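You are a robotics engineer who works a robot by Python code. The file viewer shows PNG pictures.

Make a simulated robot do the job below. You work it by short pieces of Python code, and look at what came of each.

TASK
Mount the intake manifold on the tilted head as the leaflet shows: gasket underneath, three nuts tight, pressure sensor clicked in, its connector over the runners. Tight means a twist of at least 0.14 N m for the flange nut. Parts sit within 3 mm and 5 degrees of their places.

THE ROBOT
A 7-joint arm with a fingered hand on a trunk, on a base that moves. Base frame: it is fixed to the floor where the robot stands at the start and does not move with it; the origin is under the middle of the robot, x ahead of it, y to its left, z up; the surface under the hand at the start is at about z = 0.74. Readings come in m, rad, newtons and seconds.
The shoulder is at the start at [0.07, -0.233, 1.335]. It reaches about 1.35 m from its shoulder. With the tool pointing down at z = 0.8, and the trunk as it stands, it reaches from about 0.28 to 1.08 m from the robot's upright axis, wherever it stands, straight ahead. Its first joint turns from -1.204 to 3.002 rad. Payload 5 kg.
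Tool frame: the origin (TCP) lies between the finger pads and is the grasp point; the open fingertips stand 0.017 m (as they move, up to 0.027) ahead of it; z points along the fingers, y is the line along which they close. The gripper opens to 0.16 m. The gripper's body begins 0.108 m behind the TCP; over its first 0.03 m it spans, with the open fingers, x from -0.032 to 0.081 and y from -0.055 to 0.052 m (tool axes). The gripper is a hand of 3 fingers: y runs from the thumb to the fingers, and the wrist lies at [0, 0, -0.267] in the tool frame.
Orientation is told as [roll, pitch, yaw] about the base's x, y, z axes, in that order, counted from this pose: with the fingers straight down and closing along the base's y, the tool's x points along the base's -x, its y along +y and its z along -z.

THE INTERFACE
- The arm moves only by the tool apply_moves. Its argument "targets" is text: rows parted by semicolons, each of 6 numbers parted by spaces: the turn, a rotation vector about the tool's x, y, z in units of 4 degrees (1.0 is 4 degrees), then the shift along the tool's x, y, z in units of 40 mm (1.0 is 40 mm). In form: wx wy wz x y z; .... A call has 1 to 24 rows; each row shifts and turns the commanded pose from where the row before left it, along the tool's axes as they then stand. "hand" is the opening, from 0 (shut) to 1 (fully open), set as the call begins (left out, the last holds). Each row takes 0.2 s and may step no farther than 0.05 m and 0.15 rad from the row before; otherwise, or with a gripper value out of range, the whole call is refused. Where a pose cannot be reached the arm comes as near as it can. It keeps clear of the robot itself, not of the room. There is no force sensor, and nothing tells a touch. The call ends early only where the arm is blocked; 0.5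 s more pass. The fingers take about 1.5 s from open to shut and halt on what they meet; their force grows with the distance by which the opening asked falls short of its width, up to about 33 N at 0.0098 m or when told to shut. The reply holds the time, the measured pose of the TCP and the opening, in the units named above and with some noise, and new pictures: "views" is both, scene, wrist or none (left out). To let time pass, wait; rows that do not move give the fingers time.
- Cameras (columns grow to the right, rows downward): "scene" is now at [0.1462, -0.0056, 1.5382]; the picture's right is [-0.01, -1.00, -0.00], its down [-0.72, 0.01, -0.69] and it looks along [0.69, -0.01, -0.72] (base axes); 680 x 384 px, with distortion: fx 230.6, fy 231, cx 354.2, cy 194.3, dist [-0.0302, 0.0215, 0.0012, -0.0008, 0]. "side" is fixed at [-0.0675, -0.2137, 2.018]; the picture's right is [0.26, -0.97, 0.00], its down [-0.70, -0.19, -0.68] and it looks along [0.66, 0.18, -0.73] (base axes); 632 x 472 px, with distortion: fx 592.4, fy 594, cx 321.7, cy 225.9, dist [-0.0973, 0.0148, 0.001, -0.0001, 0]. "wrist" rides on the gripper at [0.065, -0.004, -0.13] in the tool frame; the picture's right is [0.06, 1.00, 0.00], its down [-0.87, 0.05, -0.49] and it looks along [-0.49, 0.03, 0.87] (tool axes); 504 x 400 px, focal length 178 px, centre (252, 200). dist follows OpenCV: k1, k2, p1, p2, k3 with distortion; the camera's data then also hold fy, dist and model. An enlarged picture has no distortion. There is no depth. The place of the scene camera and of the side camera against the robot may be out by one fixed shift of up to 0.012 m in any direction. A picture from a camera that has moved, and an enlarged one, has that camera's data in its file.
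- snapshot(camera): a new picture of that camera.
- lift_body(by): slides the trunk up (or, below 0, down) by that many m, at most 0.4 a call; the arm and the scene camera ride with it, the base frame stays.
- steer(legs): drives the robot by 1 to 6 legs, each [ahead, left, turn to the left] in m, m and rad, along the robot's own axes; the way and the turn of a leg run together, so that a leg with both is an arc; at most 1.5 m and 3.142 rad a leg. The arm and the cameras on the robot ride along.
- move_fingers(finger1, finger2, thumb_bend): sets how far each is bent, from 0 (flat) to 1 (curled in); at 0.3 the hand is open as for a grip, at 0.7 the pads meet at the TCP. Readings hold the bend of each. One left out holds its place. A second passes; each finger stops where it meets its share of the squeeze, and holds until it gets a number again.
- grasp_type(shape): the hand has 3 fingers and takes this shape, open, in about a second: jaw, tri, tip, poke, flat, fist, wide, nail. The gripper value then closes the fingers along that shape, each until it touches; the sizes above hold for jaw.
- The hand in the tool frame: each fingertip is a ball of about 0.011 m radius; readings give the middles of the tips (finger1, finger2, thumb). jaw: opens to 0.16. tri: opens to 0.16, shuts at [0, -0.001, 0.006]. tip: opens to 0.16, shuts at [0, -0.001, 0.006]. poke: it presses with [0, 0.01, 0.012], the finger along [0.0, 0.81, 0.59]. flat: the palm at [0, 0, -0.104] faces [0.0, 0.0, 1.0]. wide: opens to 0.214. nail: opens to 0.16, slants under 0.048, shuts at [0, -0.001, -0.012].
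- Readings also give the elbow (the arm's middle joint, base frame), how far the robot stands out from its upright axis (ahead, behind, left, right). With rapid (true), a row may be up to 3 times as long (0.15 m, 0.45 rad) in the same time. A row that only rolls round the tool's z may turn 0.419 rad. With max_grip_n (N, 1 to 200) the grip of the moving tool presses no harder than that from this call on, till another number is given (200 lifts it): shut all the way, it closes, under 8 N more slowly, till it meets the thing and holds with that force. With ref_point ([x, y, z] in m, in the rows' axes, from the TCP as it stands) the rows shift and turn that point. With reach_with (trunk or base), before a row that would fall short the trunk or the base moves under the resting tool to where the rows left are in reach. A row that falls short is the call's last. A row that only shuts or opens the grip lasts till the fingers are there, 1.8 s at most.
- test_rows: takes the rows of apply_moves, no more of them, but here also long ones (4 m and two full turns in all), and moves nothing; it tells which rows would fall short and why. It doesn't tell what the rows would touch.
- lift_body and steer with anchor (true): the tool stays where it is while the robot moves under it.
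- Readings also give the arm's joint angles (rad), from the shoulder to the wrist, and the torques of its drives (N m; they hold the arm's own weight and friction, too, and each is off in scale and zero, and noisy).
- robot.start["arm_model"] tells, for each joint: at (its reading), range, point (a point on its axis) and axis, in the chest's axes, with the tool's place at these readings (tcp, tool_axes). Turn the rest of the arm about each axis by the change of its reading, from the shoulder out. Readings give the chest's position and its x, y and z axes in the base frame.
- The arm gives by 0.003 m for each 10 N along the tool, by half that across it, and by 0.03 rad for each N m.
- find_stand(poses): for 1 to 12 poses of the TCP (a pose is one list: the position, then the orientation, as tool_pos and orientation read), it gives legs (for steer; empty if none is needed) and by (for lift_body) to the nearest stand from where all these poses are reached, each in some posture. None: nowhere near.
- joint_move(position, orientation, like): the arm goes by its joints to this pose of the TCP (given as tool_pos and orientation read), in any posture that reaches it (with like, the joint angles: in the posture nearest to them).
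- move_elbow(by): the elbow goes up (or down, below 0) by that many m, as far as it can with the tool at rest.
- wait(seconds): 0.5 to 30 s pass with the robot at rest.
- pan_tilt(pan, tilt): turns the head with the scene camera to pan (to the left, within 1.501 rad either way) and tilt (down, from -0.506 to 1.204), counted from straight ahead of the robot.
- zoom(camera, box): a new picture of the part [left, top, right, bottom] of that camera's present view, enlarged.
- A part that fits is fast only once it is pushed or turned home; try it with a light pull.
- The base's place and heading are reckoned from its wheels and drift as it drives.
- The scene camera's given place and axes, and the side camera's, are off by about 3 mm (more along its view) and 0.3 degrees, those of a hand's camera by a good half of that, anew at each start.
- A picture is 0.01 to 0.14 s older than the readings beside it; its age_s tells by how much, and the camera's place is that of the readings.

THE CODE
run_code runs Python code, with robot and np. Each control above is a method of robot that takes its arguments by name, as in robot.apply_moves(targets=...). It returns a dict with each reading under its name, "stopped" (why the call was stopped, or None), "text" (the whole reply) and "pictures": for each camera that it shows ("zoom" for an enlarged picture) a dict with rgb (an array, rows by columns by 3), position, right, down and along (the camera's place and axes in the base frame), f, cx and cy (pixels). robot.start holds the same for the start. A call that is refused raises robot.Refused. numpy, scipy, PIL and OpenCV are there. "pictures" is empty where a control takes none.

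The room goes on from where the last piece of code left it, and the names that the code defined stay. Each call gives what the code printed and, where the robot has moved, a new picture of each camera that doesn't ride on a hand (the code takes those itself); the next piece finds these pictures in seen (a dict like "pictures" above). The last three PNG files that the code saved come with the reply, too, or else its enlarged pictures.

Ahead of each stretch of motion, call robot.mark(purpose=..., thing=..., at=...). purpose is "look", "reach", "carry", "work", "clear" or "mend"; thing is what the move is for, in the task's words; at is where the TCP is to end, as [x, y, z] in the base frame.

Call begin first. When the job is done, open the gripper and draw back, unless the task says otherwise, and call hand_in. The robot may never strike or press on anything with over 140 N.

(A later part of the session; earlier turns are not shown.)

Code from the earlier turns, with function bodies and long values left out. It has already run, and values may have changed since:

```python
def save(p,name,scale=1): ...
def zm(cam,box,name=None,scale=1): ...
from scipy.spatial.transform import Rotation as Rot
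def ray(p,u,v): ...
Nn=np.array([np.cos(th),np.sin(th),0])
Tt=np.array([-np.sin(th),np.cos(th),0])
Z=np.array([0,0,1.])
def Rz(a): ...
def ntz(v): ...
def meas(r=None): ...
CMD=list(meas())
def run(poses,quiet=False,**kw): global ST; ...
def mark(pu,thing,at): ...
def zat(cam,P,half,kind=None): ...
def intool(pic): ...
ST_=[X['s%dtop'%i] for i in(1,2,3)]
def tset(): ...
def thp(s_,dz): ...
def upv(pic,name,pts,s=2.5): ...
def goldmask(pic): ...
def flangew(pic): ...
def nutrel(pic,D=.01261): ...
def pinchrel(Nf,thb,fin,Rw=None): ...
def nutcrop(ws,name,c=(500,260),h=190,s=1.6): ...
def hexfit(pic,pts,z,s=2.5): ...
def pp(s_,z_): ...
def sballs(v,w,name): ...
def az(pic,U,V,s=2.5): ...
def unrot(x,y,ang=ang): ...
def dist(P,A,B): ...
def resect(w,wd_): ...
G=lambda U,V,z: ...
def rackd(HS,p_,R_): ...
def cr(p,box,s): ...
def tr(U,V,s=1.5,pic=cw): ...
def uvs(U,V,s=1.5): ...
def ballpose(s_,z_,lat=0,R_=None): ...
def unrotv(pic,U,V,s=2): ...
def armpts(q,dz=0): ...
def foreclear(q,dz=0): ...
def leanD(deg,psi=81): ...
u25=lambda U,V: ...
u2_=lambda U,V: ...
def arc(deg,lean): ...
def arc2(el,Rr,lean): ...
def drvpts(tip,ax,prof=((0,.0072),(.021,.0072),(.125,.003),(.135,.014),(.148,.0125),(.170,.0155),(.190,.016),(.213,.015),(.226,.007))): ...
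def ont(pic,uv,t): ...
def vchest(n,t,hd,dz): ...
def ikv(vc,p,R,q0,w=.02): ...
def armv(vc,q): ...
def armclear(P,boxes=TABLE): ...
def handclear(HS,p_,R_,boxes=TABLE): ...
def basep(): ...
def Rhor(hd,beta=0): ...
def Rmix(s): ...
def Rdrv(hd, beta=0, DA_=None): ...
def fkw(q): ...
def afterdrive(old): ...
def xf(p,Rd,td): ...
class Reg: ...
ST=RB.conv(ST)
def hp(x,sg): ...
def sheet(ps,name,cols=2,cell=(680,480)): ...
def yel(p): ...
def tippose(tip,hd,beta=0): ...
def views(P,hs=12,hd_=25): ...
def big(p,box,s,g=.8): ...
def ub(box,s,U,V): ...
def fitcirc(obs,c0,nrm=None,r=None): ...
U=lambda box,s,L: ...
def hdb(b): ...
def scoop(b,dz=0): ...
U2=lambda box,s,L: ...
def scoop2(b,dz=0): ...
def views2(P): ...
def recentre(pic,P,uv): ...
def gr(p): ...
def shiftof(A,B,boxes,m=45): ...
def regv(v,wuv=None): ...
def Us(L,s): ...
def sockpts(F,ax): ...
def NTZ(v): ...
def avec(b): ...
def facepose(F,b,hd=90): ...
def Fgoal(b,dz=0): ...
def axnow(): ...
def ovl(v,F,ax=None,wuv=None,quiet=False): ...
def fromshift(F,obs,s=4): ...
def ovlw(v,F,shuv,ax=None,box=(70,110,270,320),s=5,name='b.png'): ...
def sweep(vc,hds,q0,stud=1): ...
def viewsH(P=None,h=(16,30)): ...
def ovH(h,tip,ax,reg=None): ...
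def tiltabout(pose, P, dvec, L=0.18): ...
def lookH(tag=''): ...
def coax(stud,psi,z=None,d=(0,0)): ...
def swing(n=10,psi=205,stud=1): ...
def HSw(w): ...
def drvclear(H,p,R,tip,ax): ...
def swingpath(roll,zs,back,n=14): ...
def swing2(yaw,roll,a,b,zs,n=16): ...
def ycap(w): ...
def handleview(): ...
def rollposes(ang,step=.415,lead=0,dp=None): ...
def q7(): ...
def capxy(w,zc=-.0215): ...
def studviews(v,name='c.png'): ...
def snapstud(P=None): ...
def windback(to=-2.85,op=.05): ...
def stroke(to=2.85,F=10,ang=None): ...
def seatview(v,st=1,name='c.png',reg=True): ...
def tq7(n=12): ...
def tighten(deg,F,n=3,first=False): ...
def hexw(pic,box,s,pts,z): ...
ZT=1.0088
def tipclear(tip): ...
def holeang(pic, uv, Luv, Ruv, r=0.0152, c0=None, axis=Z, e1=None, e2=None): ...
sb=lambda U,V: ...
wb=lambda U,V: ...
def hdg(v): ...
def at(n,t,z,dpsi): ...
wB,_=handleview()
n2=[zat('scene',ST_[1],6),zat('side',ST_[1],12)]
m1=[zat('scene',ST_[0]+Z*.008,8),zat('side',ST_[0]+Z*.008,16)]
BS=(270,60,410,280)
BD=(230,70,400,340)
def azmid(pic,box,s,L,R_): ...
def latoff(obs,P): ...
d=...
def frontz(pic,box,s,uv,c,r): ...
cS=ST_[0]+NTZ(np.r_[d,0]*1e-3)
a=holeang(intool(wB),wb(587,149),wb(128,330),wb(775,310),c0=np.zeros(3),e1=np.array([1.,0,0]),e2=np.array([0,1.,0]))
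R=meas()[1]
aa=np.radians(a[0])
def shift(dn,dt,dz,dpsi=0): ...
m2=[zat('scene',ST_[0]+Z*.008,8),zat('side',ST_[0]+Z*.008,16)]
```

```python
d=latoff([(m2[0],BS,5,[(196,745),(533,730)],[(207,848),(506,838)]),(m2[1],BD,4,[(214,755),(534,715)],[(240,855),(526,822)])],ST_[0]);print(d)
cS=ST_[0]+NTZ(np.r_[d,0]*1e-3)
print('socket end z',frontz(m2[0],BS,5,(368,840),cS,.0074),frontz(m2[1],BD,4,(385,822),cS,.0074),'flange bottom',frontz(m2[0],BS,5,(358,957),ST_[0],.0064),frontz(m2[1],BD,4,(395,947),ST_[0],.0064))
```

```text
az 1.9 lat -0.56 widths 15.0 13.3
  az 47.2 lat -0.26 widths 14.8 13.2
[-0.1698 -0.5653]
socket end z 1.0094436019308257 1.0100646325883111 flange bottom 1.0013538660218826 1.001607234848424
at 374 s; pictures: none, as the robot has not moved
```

```python
mark('work','seat the socket on the left flange nut',shift(0,0,-6)[0])
r=run([shift(.1,.4,-.3),shift(.1,.4,-1.5),shift(.1,.4,-2.8)])
m3=[zat('scene',ST_[0]+Z*.008,8),zat('side',ST_[0]+Z*.008,16)]
sheet([big(m3[0],BS,5),big(m3[1],BD,4)],'a.png',2,(700,1100));print(capxy(handleview()[0]))
```

```text
t 375.2 stopped None ntz [0.8959 0.7201 1.209 ] err mm [-4.31  1.79 -3.47] rot mrad [-2.7 -3.1 12.5] w 0.0236
  q [2.288, 0.23, -2.114, 1.749, -1.103, 0.614, -2.285] tq [44.92, 3.94, 19.64, -5.13, 0.12, -0.65, 0.45] 
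  tips [[0.0152, 0.0231, 0.0062], [-0.0152, 0.0209, 0.0064], [0.0003, -0.0248, 0.0054]] bend [0.64, 0.65, 0.64]
(array([5.47, 1.71]), 20838)
at 375 s; pictures: scene, side, a.png
```

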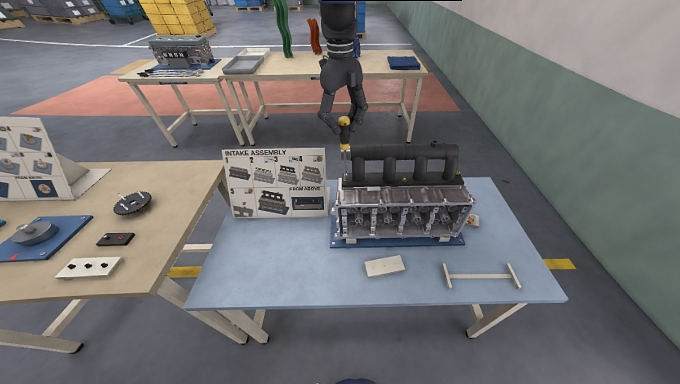

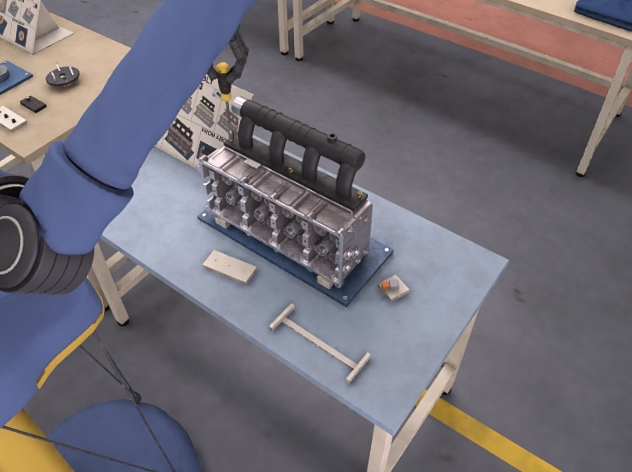

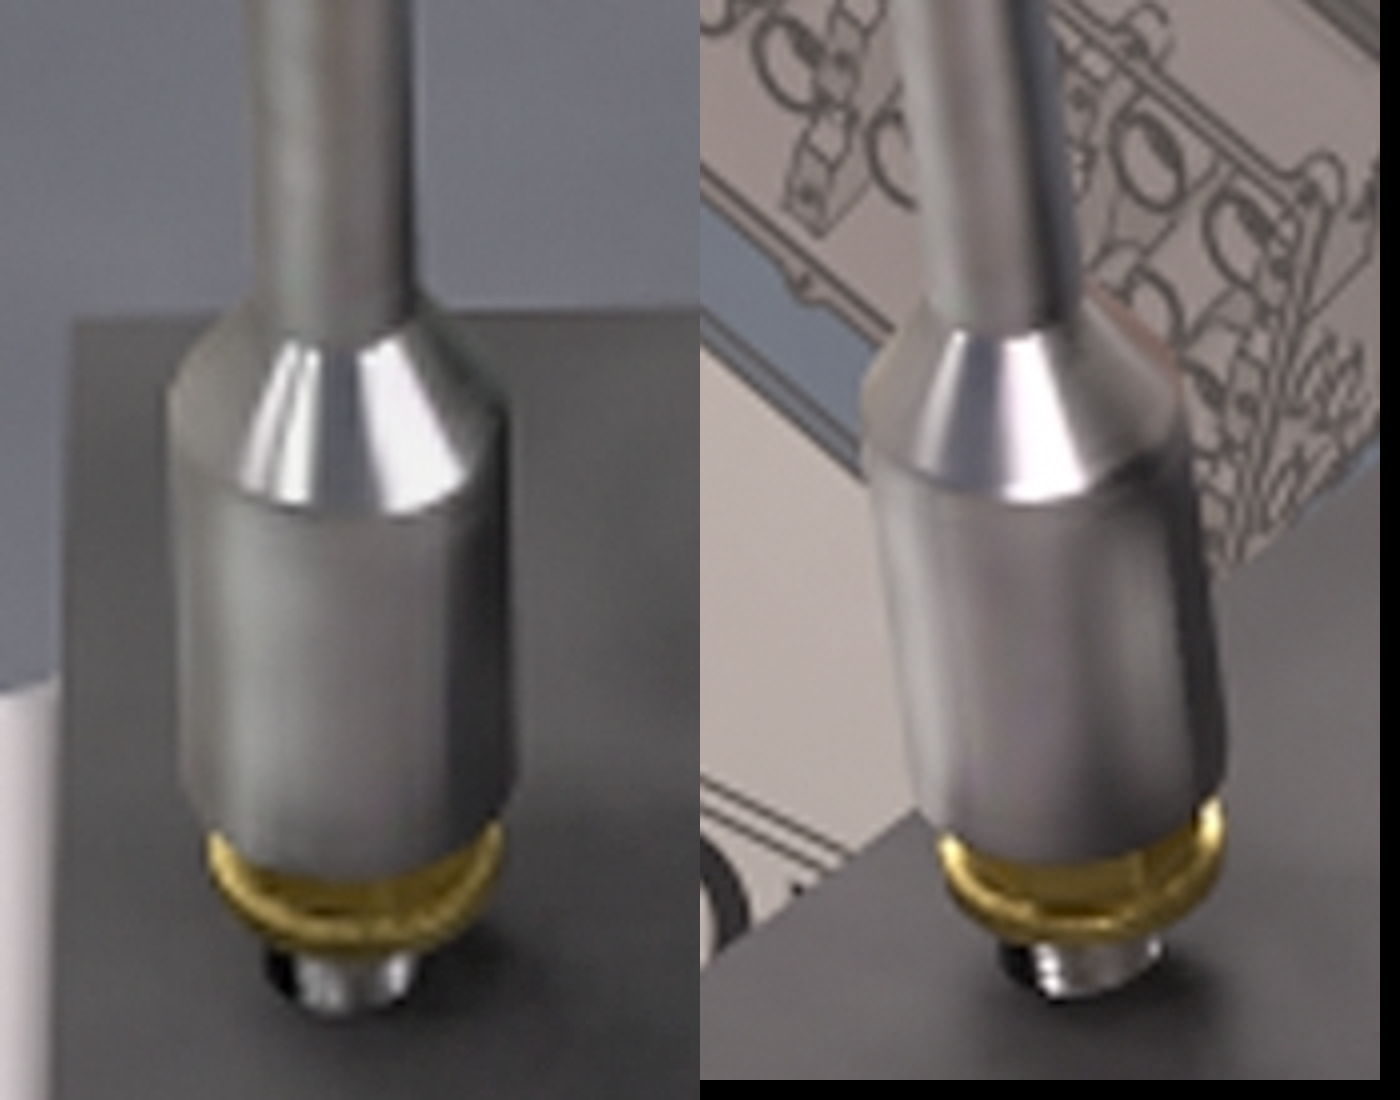

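```python
mark('work','run the left flange nut down with the nut driver',shift(0,0,-2.4)[0])
dn_=[shift(0,0,-1.3),shift(0,0,-2.4)]
r=run(dn_+rollposes(2.85-q7(),dp=-Z*.0024),hand=0,max_grip_n=11)
m4=[zat('scene',ST_[0]+Z*.008,8),zat('side',ST_[0]+Z*.008,16)]
sheet([big(m4[0],BS,5),big(m4[1],BD,4)],'a.png',2,(700,1100));w,_=handleview();print(capxy(w));save(w,'b.png')
```

```text
t 379.1 stopped None ntz [0.8976 0.7215 1.2068] err mm [-2.56  3.19 -3.27] rot mrad [-0.5 -3.1 11.3] w 0.0241
  q [2.105, 0.297, -1.847, 1.71, -1.391, 0.48, 2.766] tq [48.16, 1.15, 22.65, -2.68, 0.32, -0.37, 0.34] 
  tips [[0.0152, 0.0231, 0.0062], [-0.0152, 0.0209, 0.0064], [0.0003, -0.0248, 0.0054]] bend [0.64, 0.65, 0.64]
(array([5.22, 1.75]), 21300)
at 379 s; pictures: scene, side, a.png, b.png
```

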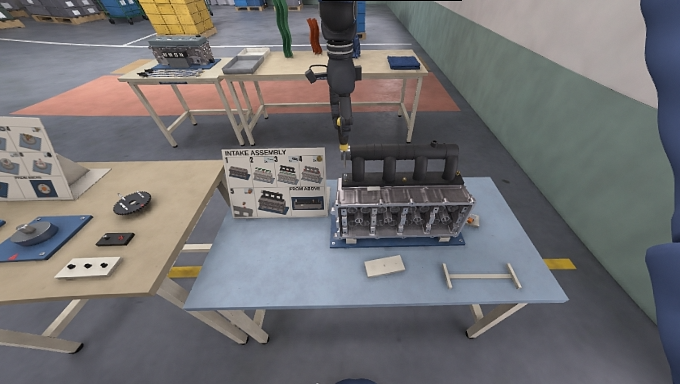

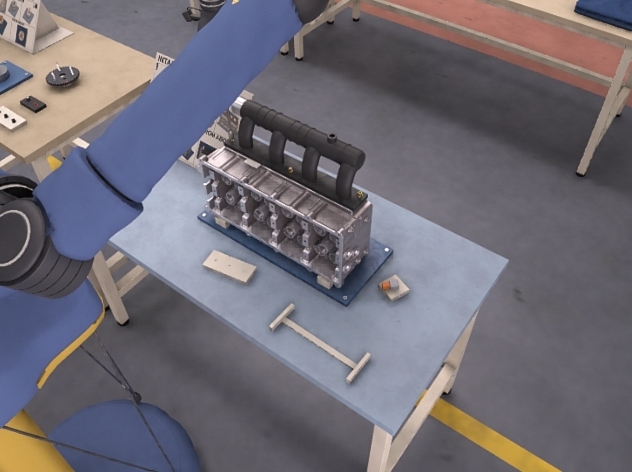

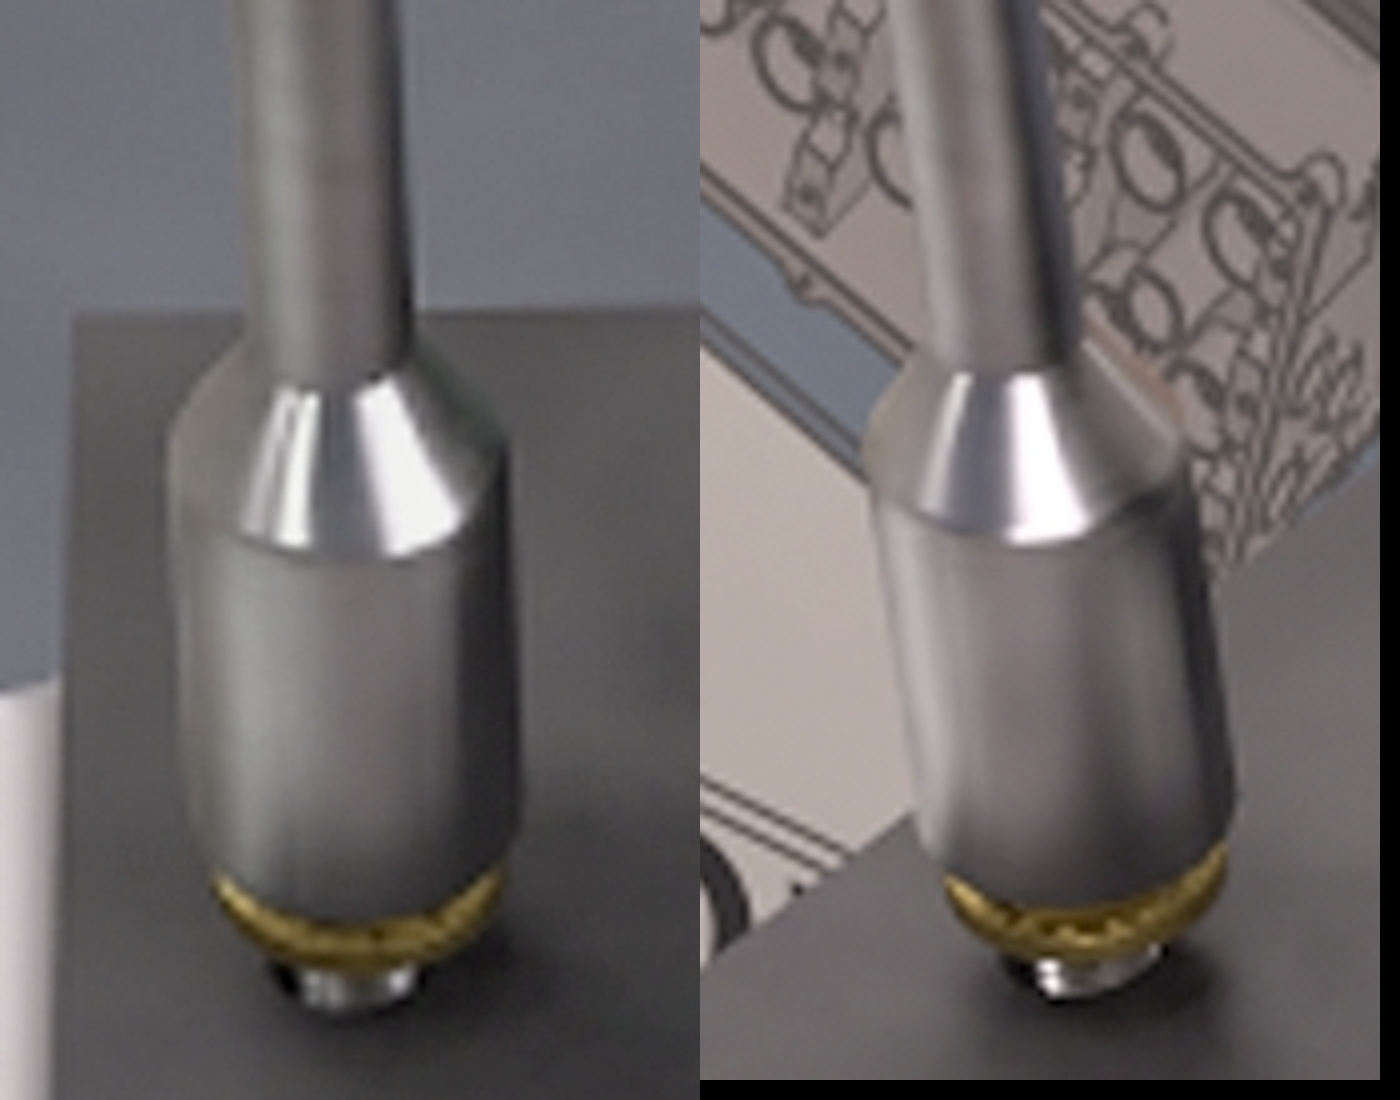

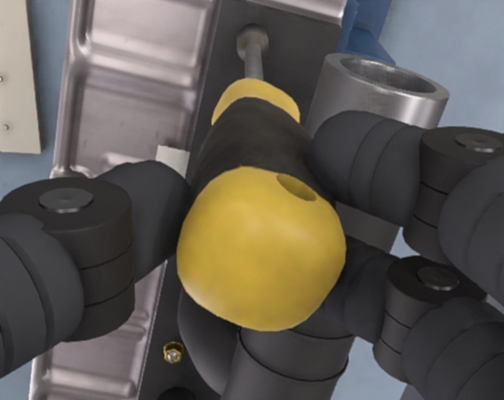

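```python
def windback(to=-2.85,op=.05,d=None):
    P=rollposes(to-q7(),lead=1)
    if d is not None:
        dp=NTZ(np.array(d)*1e-3);P=[tuple(CMD),(CMD[0]+dp,CMD[1].copy())]+rollposes(to-q7(),dp=dp)
    r=run(P,hand=op/.16,quiet=True);w,_=handleview();c=capxy(w)
    print('  back: t %.1f q7 %.2f w %.4f cap'%(ST['clock'],q7(),ST['width']),c,r['stopped'],'tq7',ST['joint torques'][6]);return w,c[0]
ws=[]
for k in range(2):
    w,c=windback(d=(0,-.3,-8) if k==0 else None);ws.append(w)
    if np.hypot(c[0]-1.5,c[1])>4: print('off centre');break
    w,c=stroke();ws.append(w)
sheet(ws,'a.png',2,(504,400))
m5=[zat('scene',ST_[0]+Z*.008,8),zat('side',ST_[0]+Z*.008,16)]
sheet([big(m5[0],BS,5),big(m5[1],BD,4)],'b.png',2,(700,1100))
```

```text
back: t 383.8 q7 -2.50 w 0.0492 cap (array([2.81, 0.16]), 22921) None tq7 0.46
  turn: t 388.5 q7 2.52 w 0.0238 cap (array([2.95, 1.79]), 23668) None tq [0.44, -0.61, 0.37] err [-3.6  2.3 -3.4]
  back: t 393.2 q7 -2.52 w 0.0488 cap (array([ 2.87, -0.85]), 22103) None tq7 0.67
  turn: t 397.6 q7 2.52 w 0.0214 cap (array([1.46, 3.6 ]), 22335) None tq [0.2, -0.52, 0.25] err [-2.9  0.7 -3.6]
at 398 s; pictures: scene, side, a.png, b.png
```

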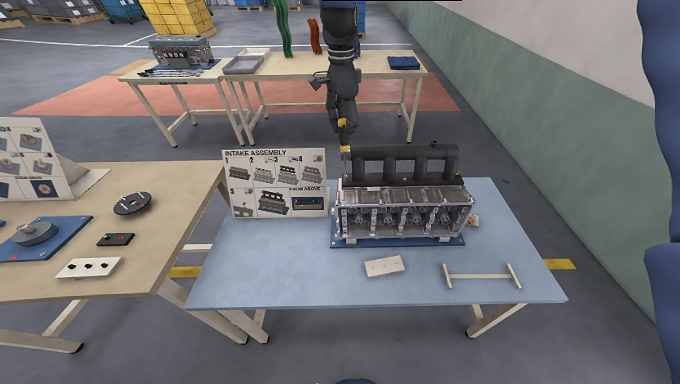

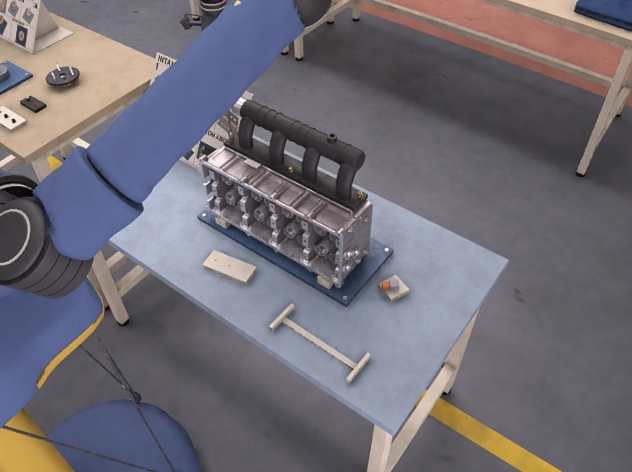

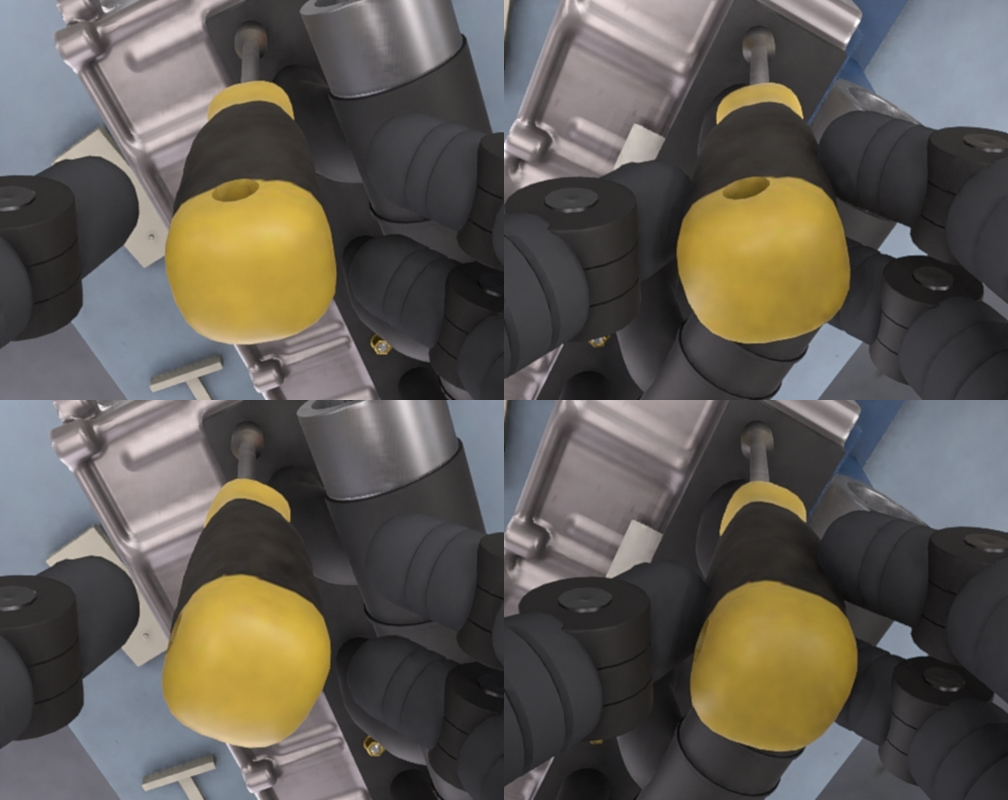

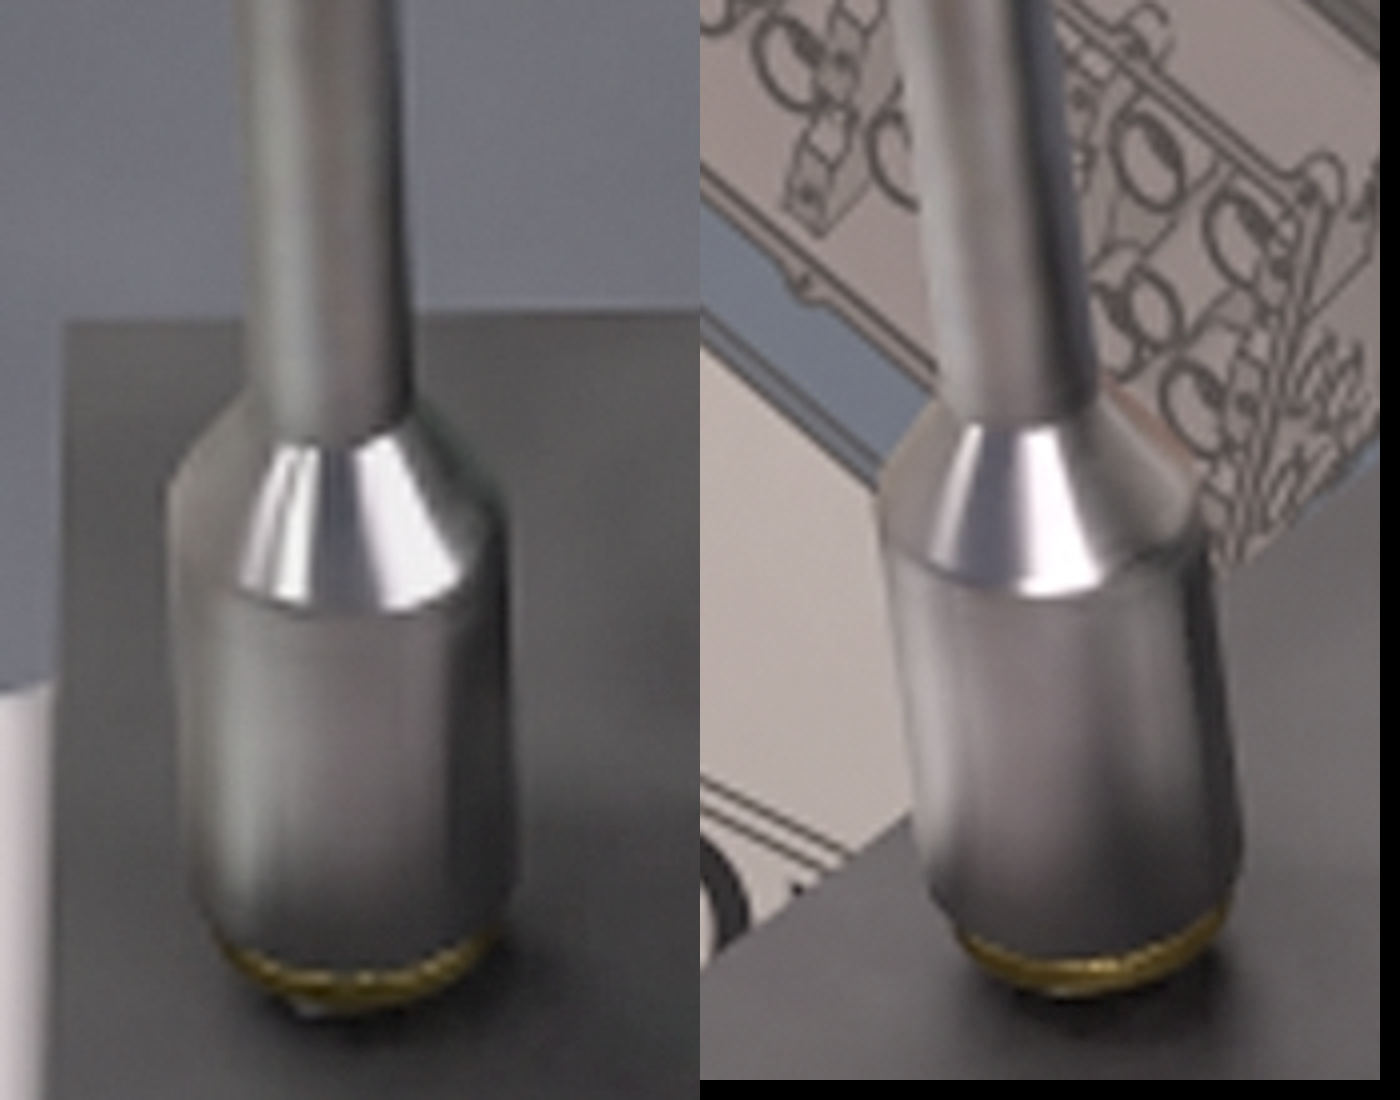

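```python
ws=[]
for k in range(3):
    w,c=windback(to=-3.0);ws.append(w)
    if np.hypot(c[0]-2.5,c[1])>4: print('off centre');break
    w,c=stroke(to=3.0,F=10 if k<2 else 8);ws.append(w)
sheet(ws,'a.png',2,(504,400))
m6=[zat('scene',ST_[0]+Z*.008,8),zat('side',ST_[0]+Z*.008,16)]
sheet([big(m6[0],BS,5),big(m6[1],BD,4)],'b.png',2,(700,1100))
```

```text
back: t 402.4 q7 -2.67 w 0.0491 cap (array([ 2.17, -0.57]), 22212) None tq7 0.16
  turn: t 407.0 q7 2.66 w 0.0213 cap (array([1.93, 2.07]), 22432) None tq [0.3, -0.54, 0.48] err [-4.   3.5 -3.3]
  back: t 411.9 q7 -2.66 w 0.0488 cap (array([3.64, 0.61]), 22170) None tq7 0.39
  turn: t 416.6 q7 2.67 w 0.0235 cap (array([3.12, 2.78]), 22552) None tq [0.19, -0.38, 0.21] err [-3.5  4.  -3.7]
  back: t 421.4 q7 -2.67 w 0.0486 cap (array([4.24, 0.34]), 22159) None tq7 0.44
  turn: t 426.3 q7 2.65 w 0.0220 cap (array([4.09, 2.84]), 22453) None tq [0.34, -0.6, 0.55] err [-3.2  2.  -3.2]
at 426 s; pictures: scene, side, a.png, b.png
```

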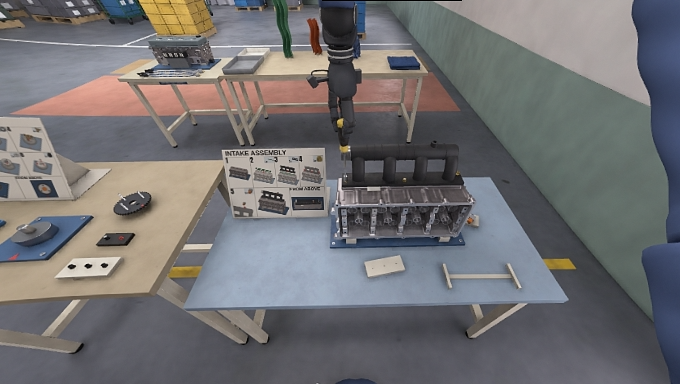

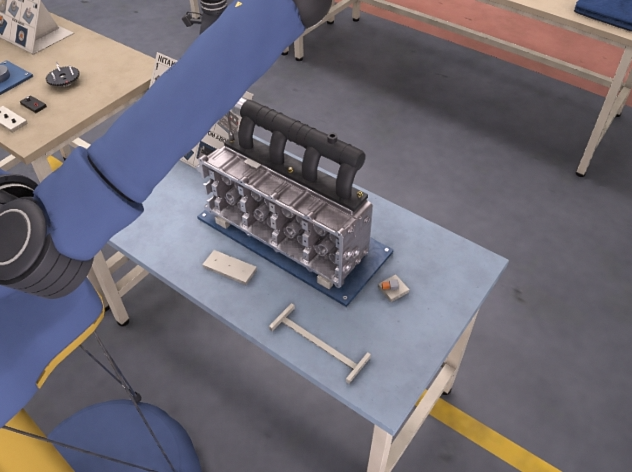

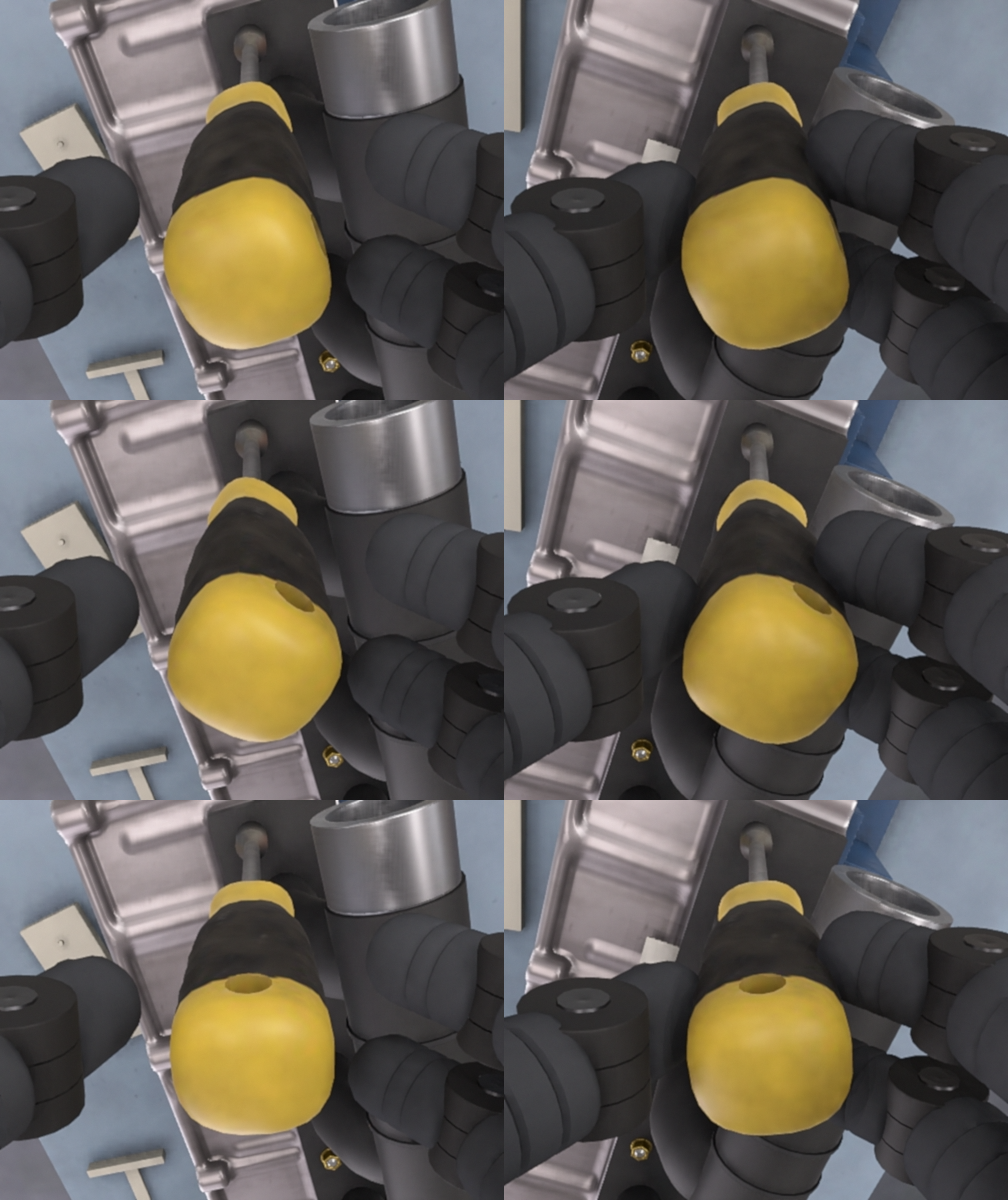

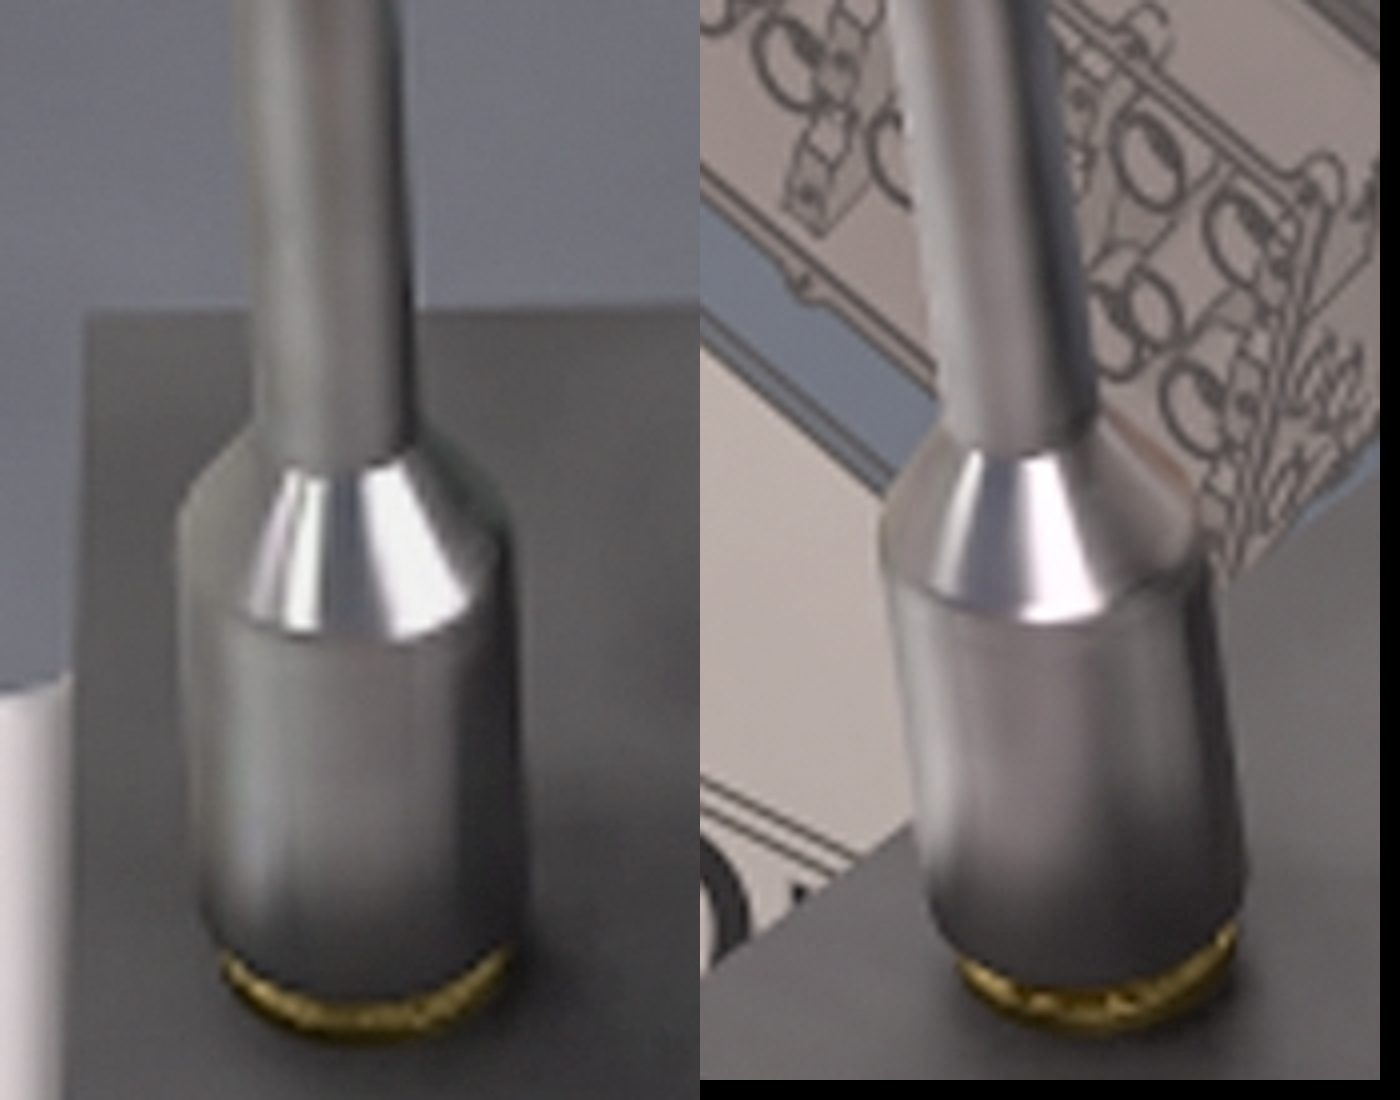

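```python
ws=[];w,c=windback(to=-3.0);ws.append(w)
def tload():
    e=Rot.from_matrix(CMD[1].T@meas()[1]).as_rotvec()[2]*1e3;return ST['joint torques'][6]-.38,(-e-10)/30
def totight(nmax=8,first=True,deg=24):
    for k in range(nmax):
        a,b=tload() if (k or not first) else (0,0)
        w=tighten(deg if (2*a+b)/3<.13 else 13,14,n=2,first=first and k==0);ws.append(w);a,b=tload();print('     load %.2f %.2f'%(a,b))
        if (2*a+b)/3>.3 or q7()>2.4: break
totight()
sheet([big(x,(110,100,400,370),1,1) for x in ws],'a.png',5,(290,270))
m7=[zat('scene',ST_[0]+Z*.008,8),zat('side',ST_[0]+Z*.008,16)]
sheet([big(m7[0],BS,5),big(m7[1],BD,4)],'b.png',2,(700,1100))
```

```text
back: t 431.0 q7 -2.65 w 0.0503 cap (array([3.67, 0.14]), 21617) None tq7 0.48
  tighten: t 433.9 q7 -2.361 w 0.0236 cap (array([9.61, 1.78]), 22324) None tq [0.06, -0.59, 0.25] rot err [-5.   0.  -9.4]
     load -0.13 -0.02
  tighten: t 435.3 q7 -2.035 w 0.0193 cap (array([12.4 ,  2.54]), 23470) None tq [0.24, -0.6, 0.45] rot err [  0.    4.  -13.3]
     load 0.07 0.11
  tighten: t 436.1 q7 -1.644 w 0.0184 cap (array([12.77,  2.73]), 23602) None tq [0.01, -0.9, 0.38] rot err [  4.   4. -16.]
     load 0.00 0.20
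  tighten: t 437.0 q7 -1.246 w 0.0179 cap (array([15.74,  1.61]), 24264) None tq [-0.21, -0.63, 0.5] rot err [  4.    3.  -11.8]
     load 0.12 0.06
  tighten: t 438.4 q7 -0.843 w 0.0153 cap (array([22.94, -3.62]), 25743) None tq [0.0, -0.58, 0.39] rot err [  6.   -2.  -13.7]
     load 0.01 0.12
  tighten: t 439.4 q7 -0.436 w 0.0101 cap (array([30.45, -9.37]), 27406) None tq [0.08, -0.62, 0.36] rot err [-1.   5.  -8.6]
     load -0.02 -0.05
  tighten: t 440.3 q7 -0.017 w 0.0037 cap (array([ 29.89, -13.93]), 27180) None tq [-0.31, -0.66, 0.38] rot err [ 2.   2.  -7.5]
     load 0.00 -0.08
  tighten: t 441.2 q7 0.407 w 0.0000 cap (array([ 29.4 , -16.94]), 26016) None tq [-0.09, -0.64, 0.36] rot err [ 3.   1.  -5.4]
     load -0.02 -0.15
at 441 s; pictures: scene, side, a.png, b.png
```

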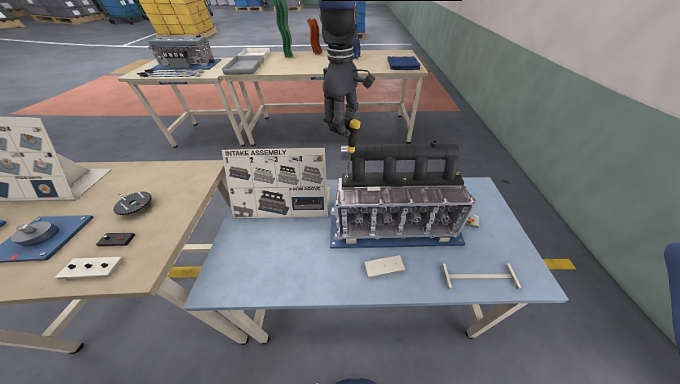

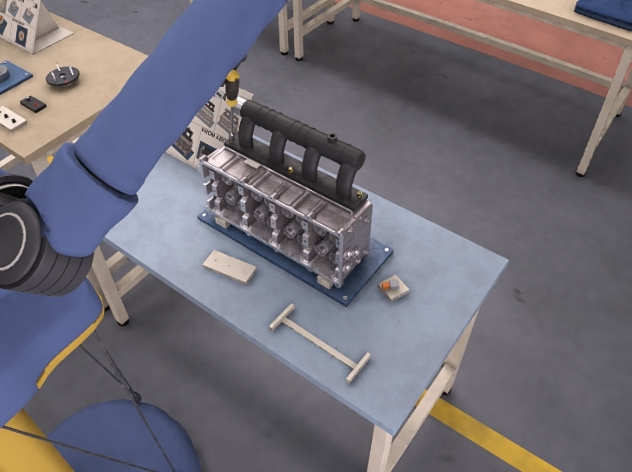

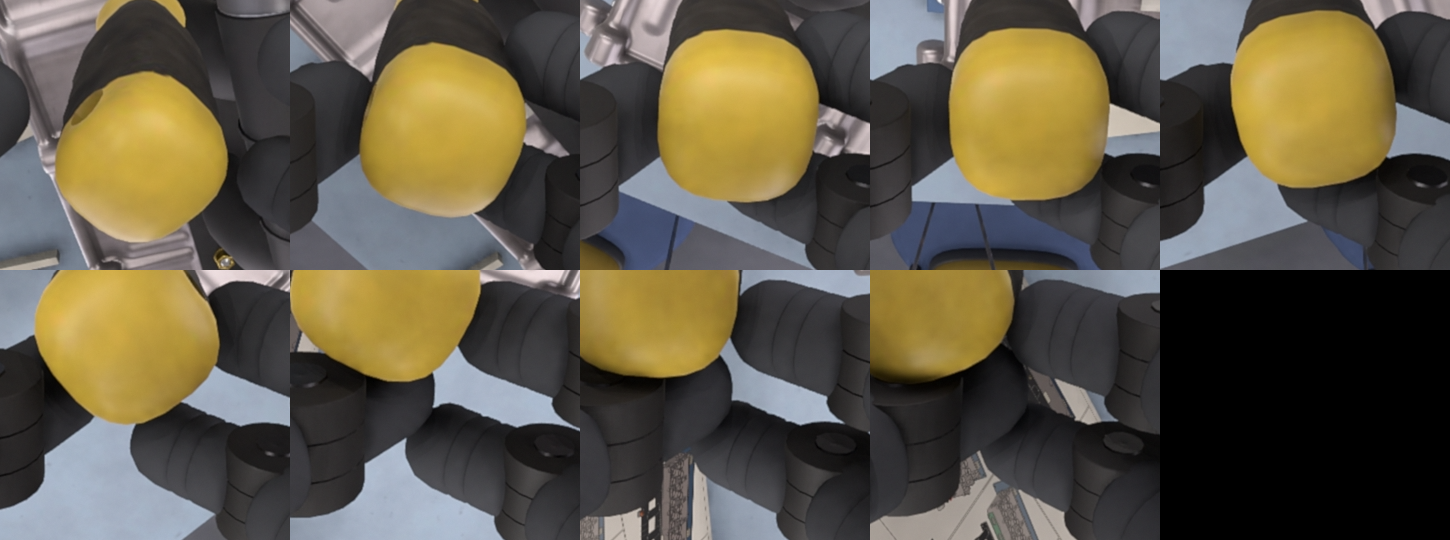

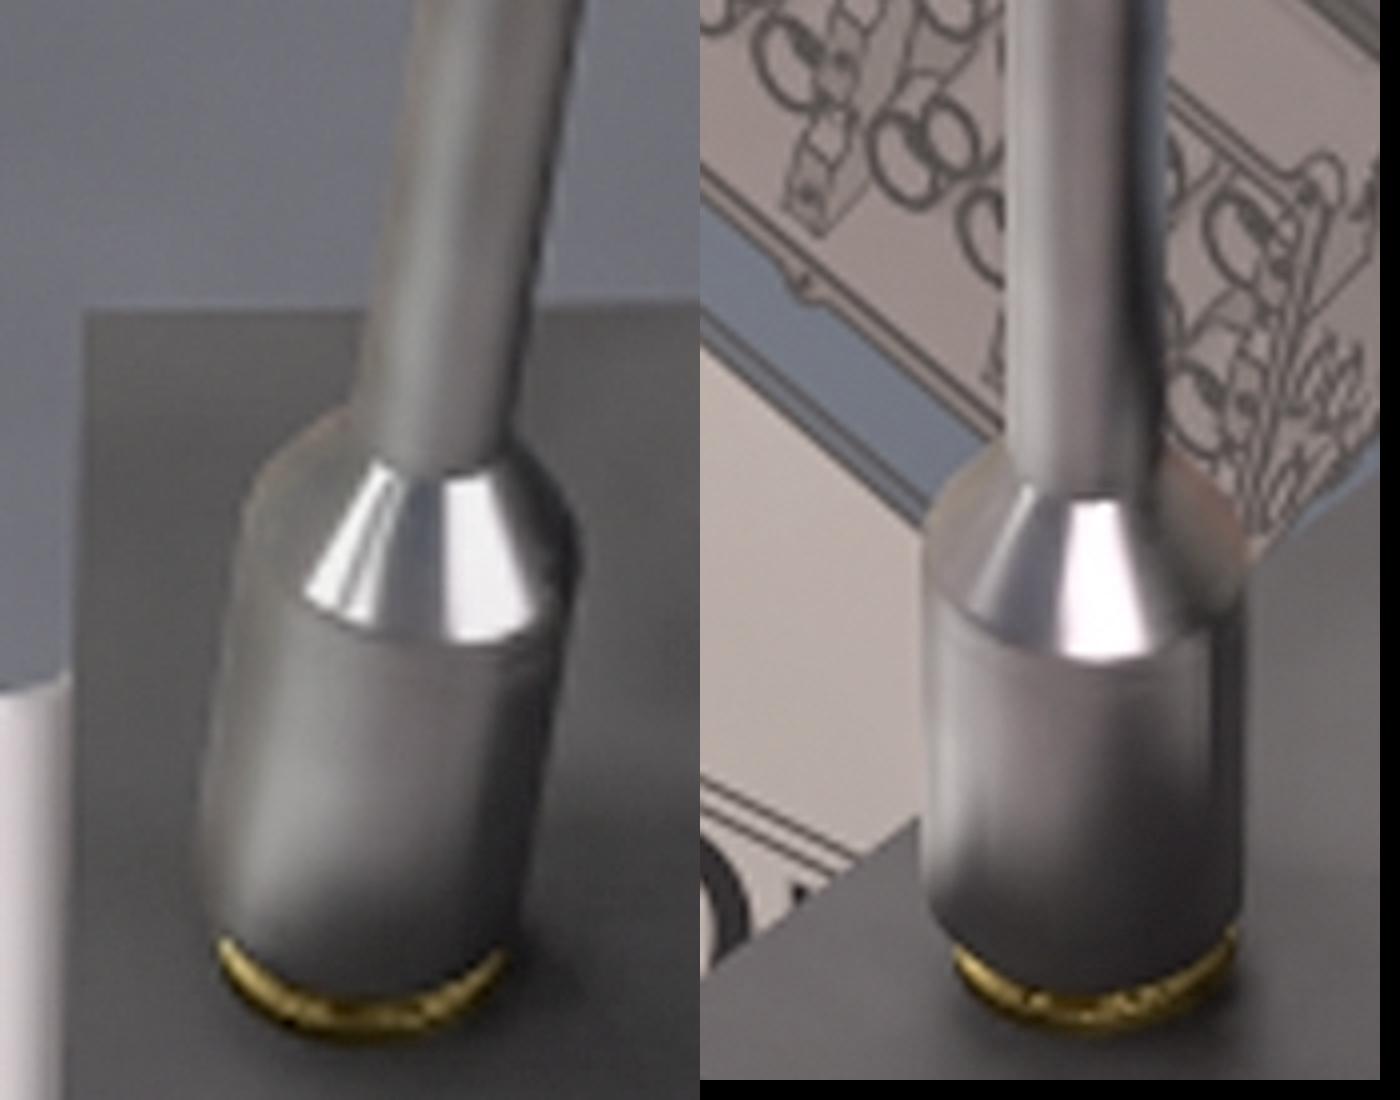

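```python
PH1=ST_[0]+Z*.19
hA=[zat('scene',PH1,30),zat('side',PH1,50)];wF=zm('wrist',(180,90,320,240))
save(hA[0],'a.png',1.8);save(hA[1],'b.png',1.6);save(wF,'c.png',2)
print(ST['fingertips'],hdg(CMD[1][:,0]),hdg(CMD[1][:,1]),ntz(meas()[0]),ntz(CMD[0]))
```

```text
[[0.0159, 0.0091, 0.0047], [-0.0149, 0.0046, 0.0047], [0.0, -0.0066, 0.0021]] -121.88498770055457 148.11501229944543 [0.8966 0.7214 1.2013] [0.9002 0.718  1.2021]
at 441 s; pictures: a.png, b.png, c.png
```

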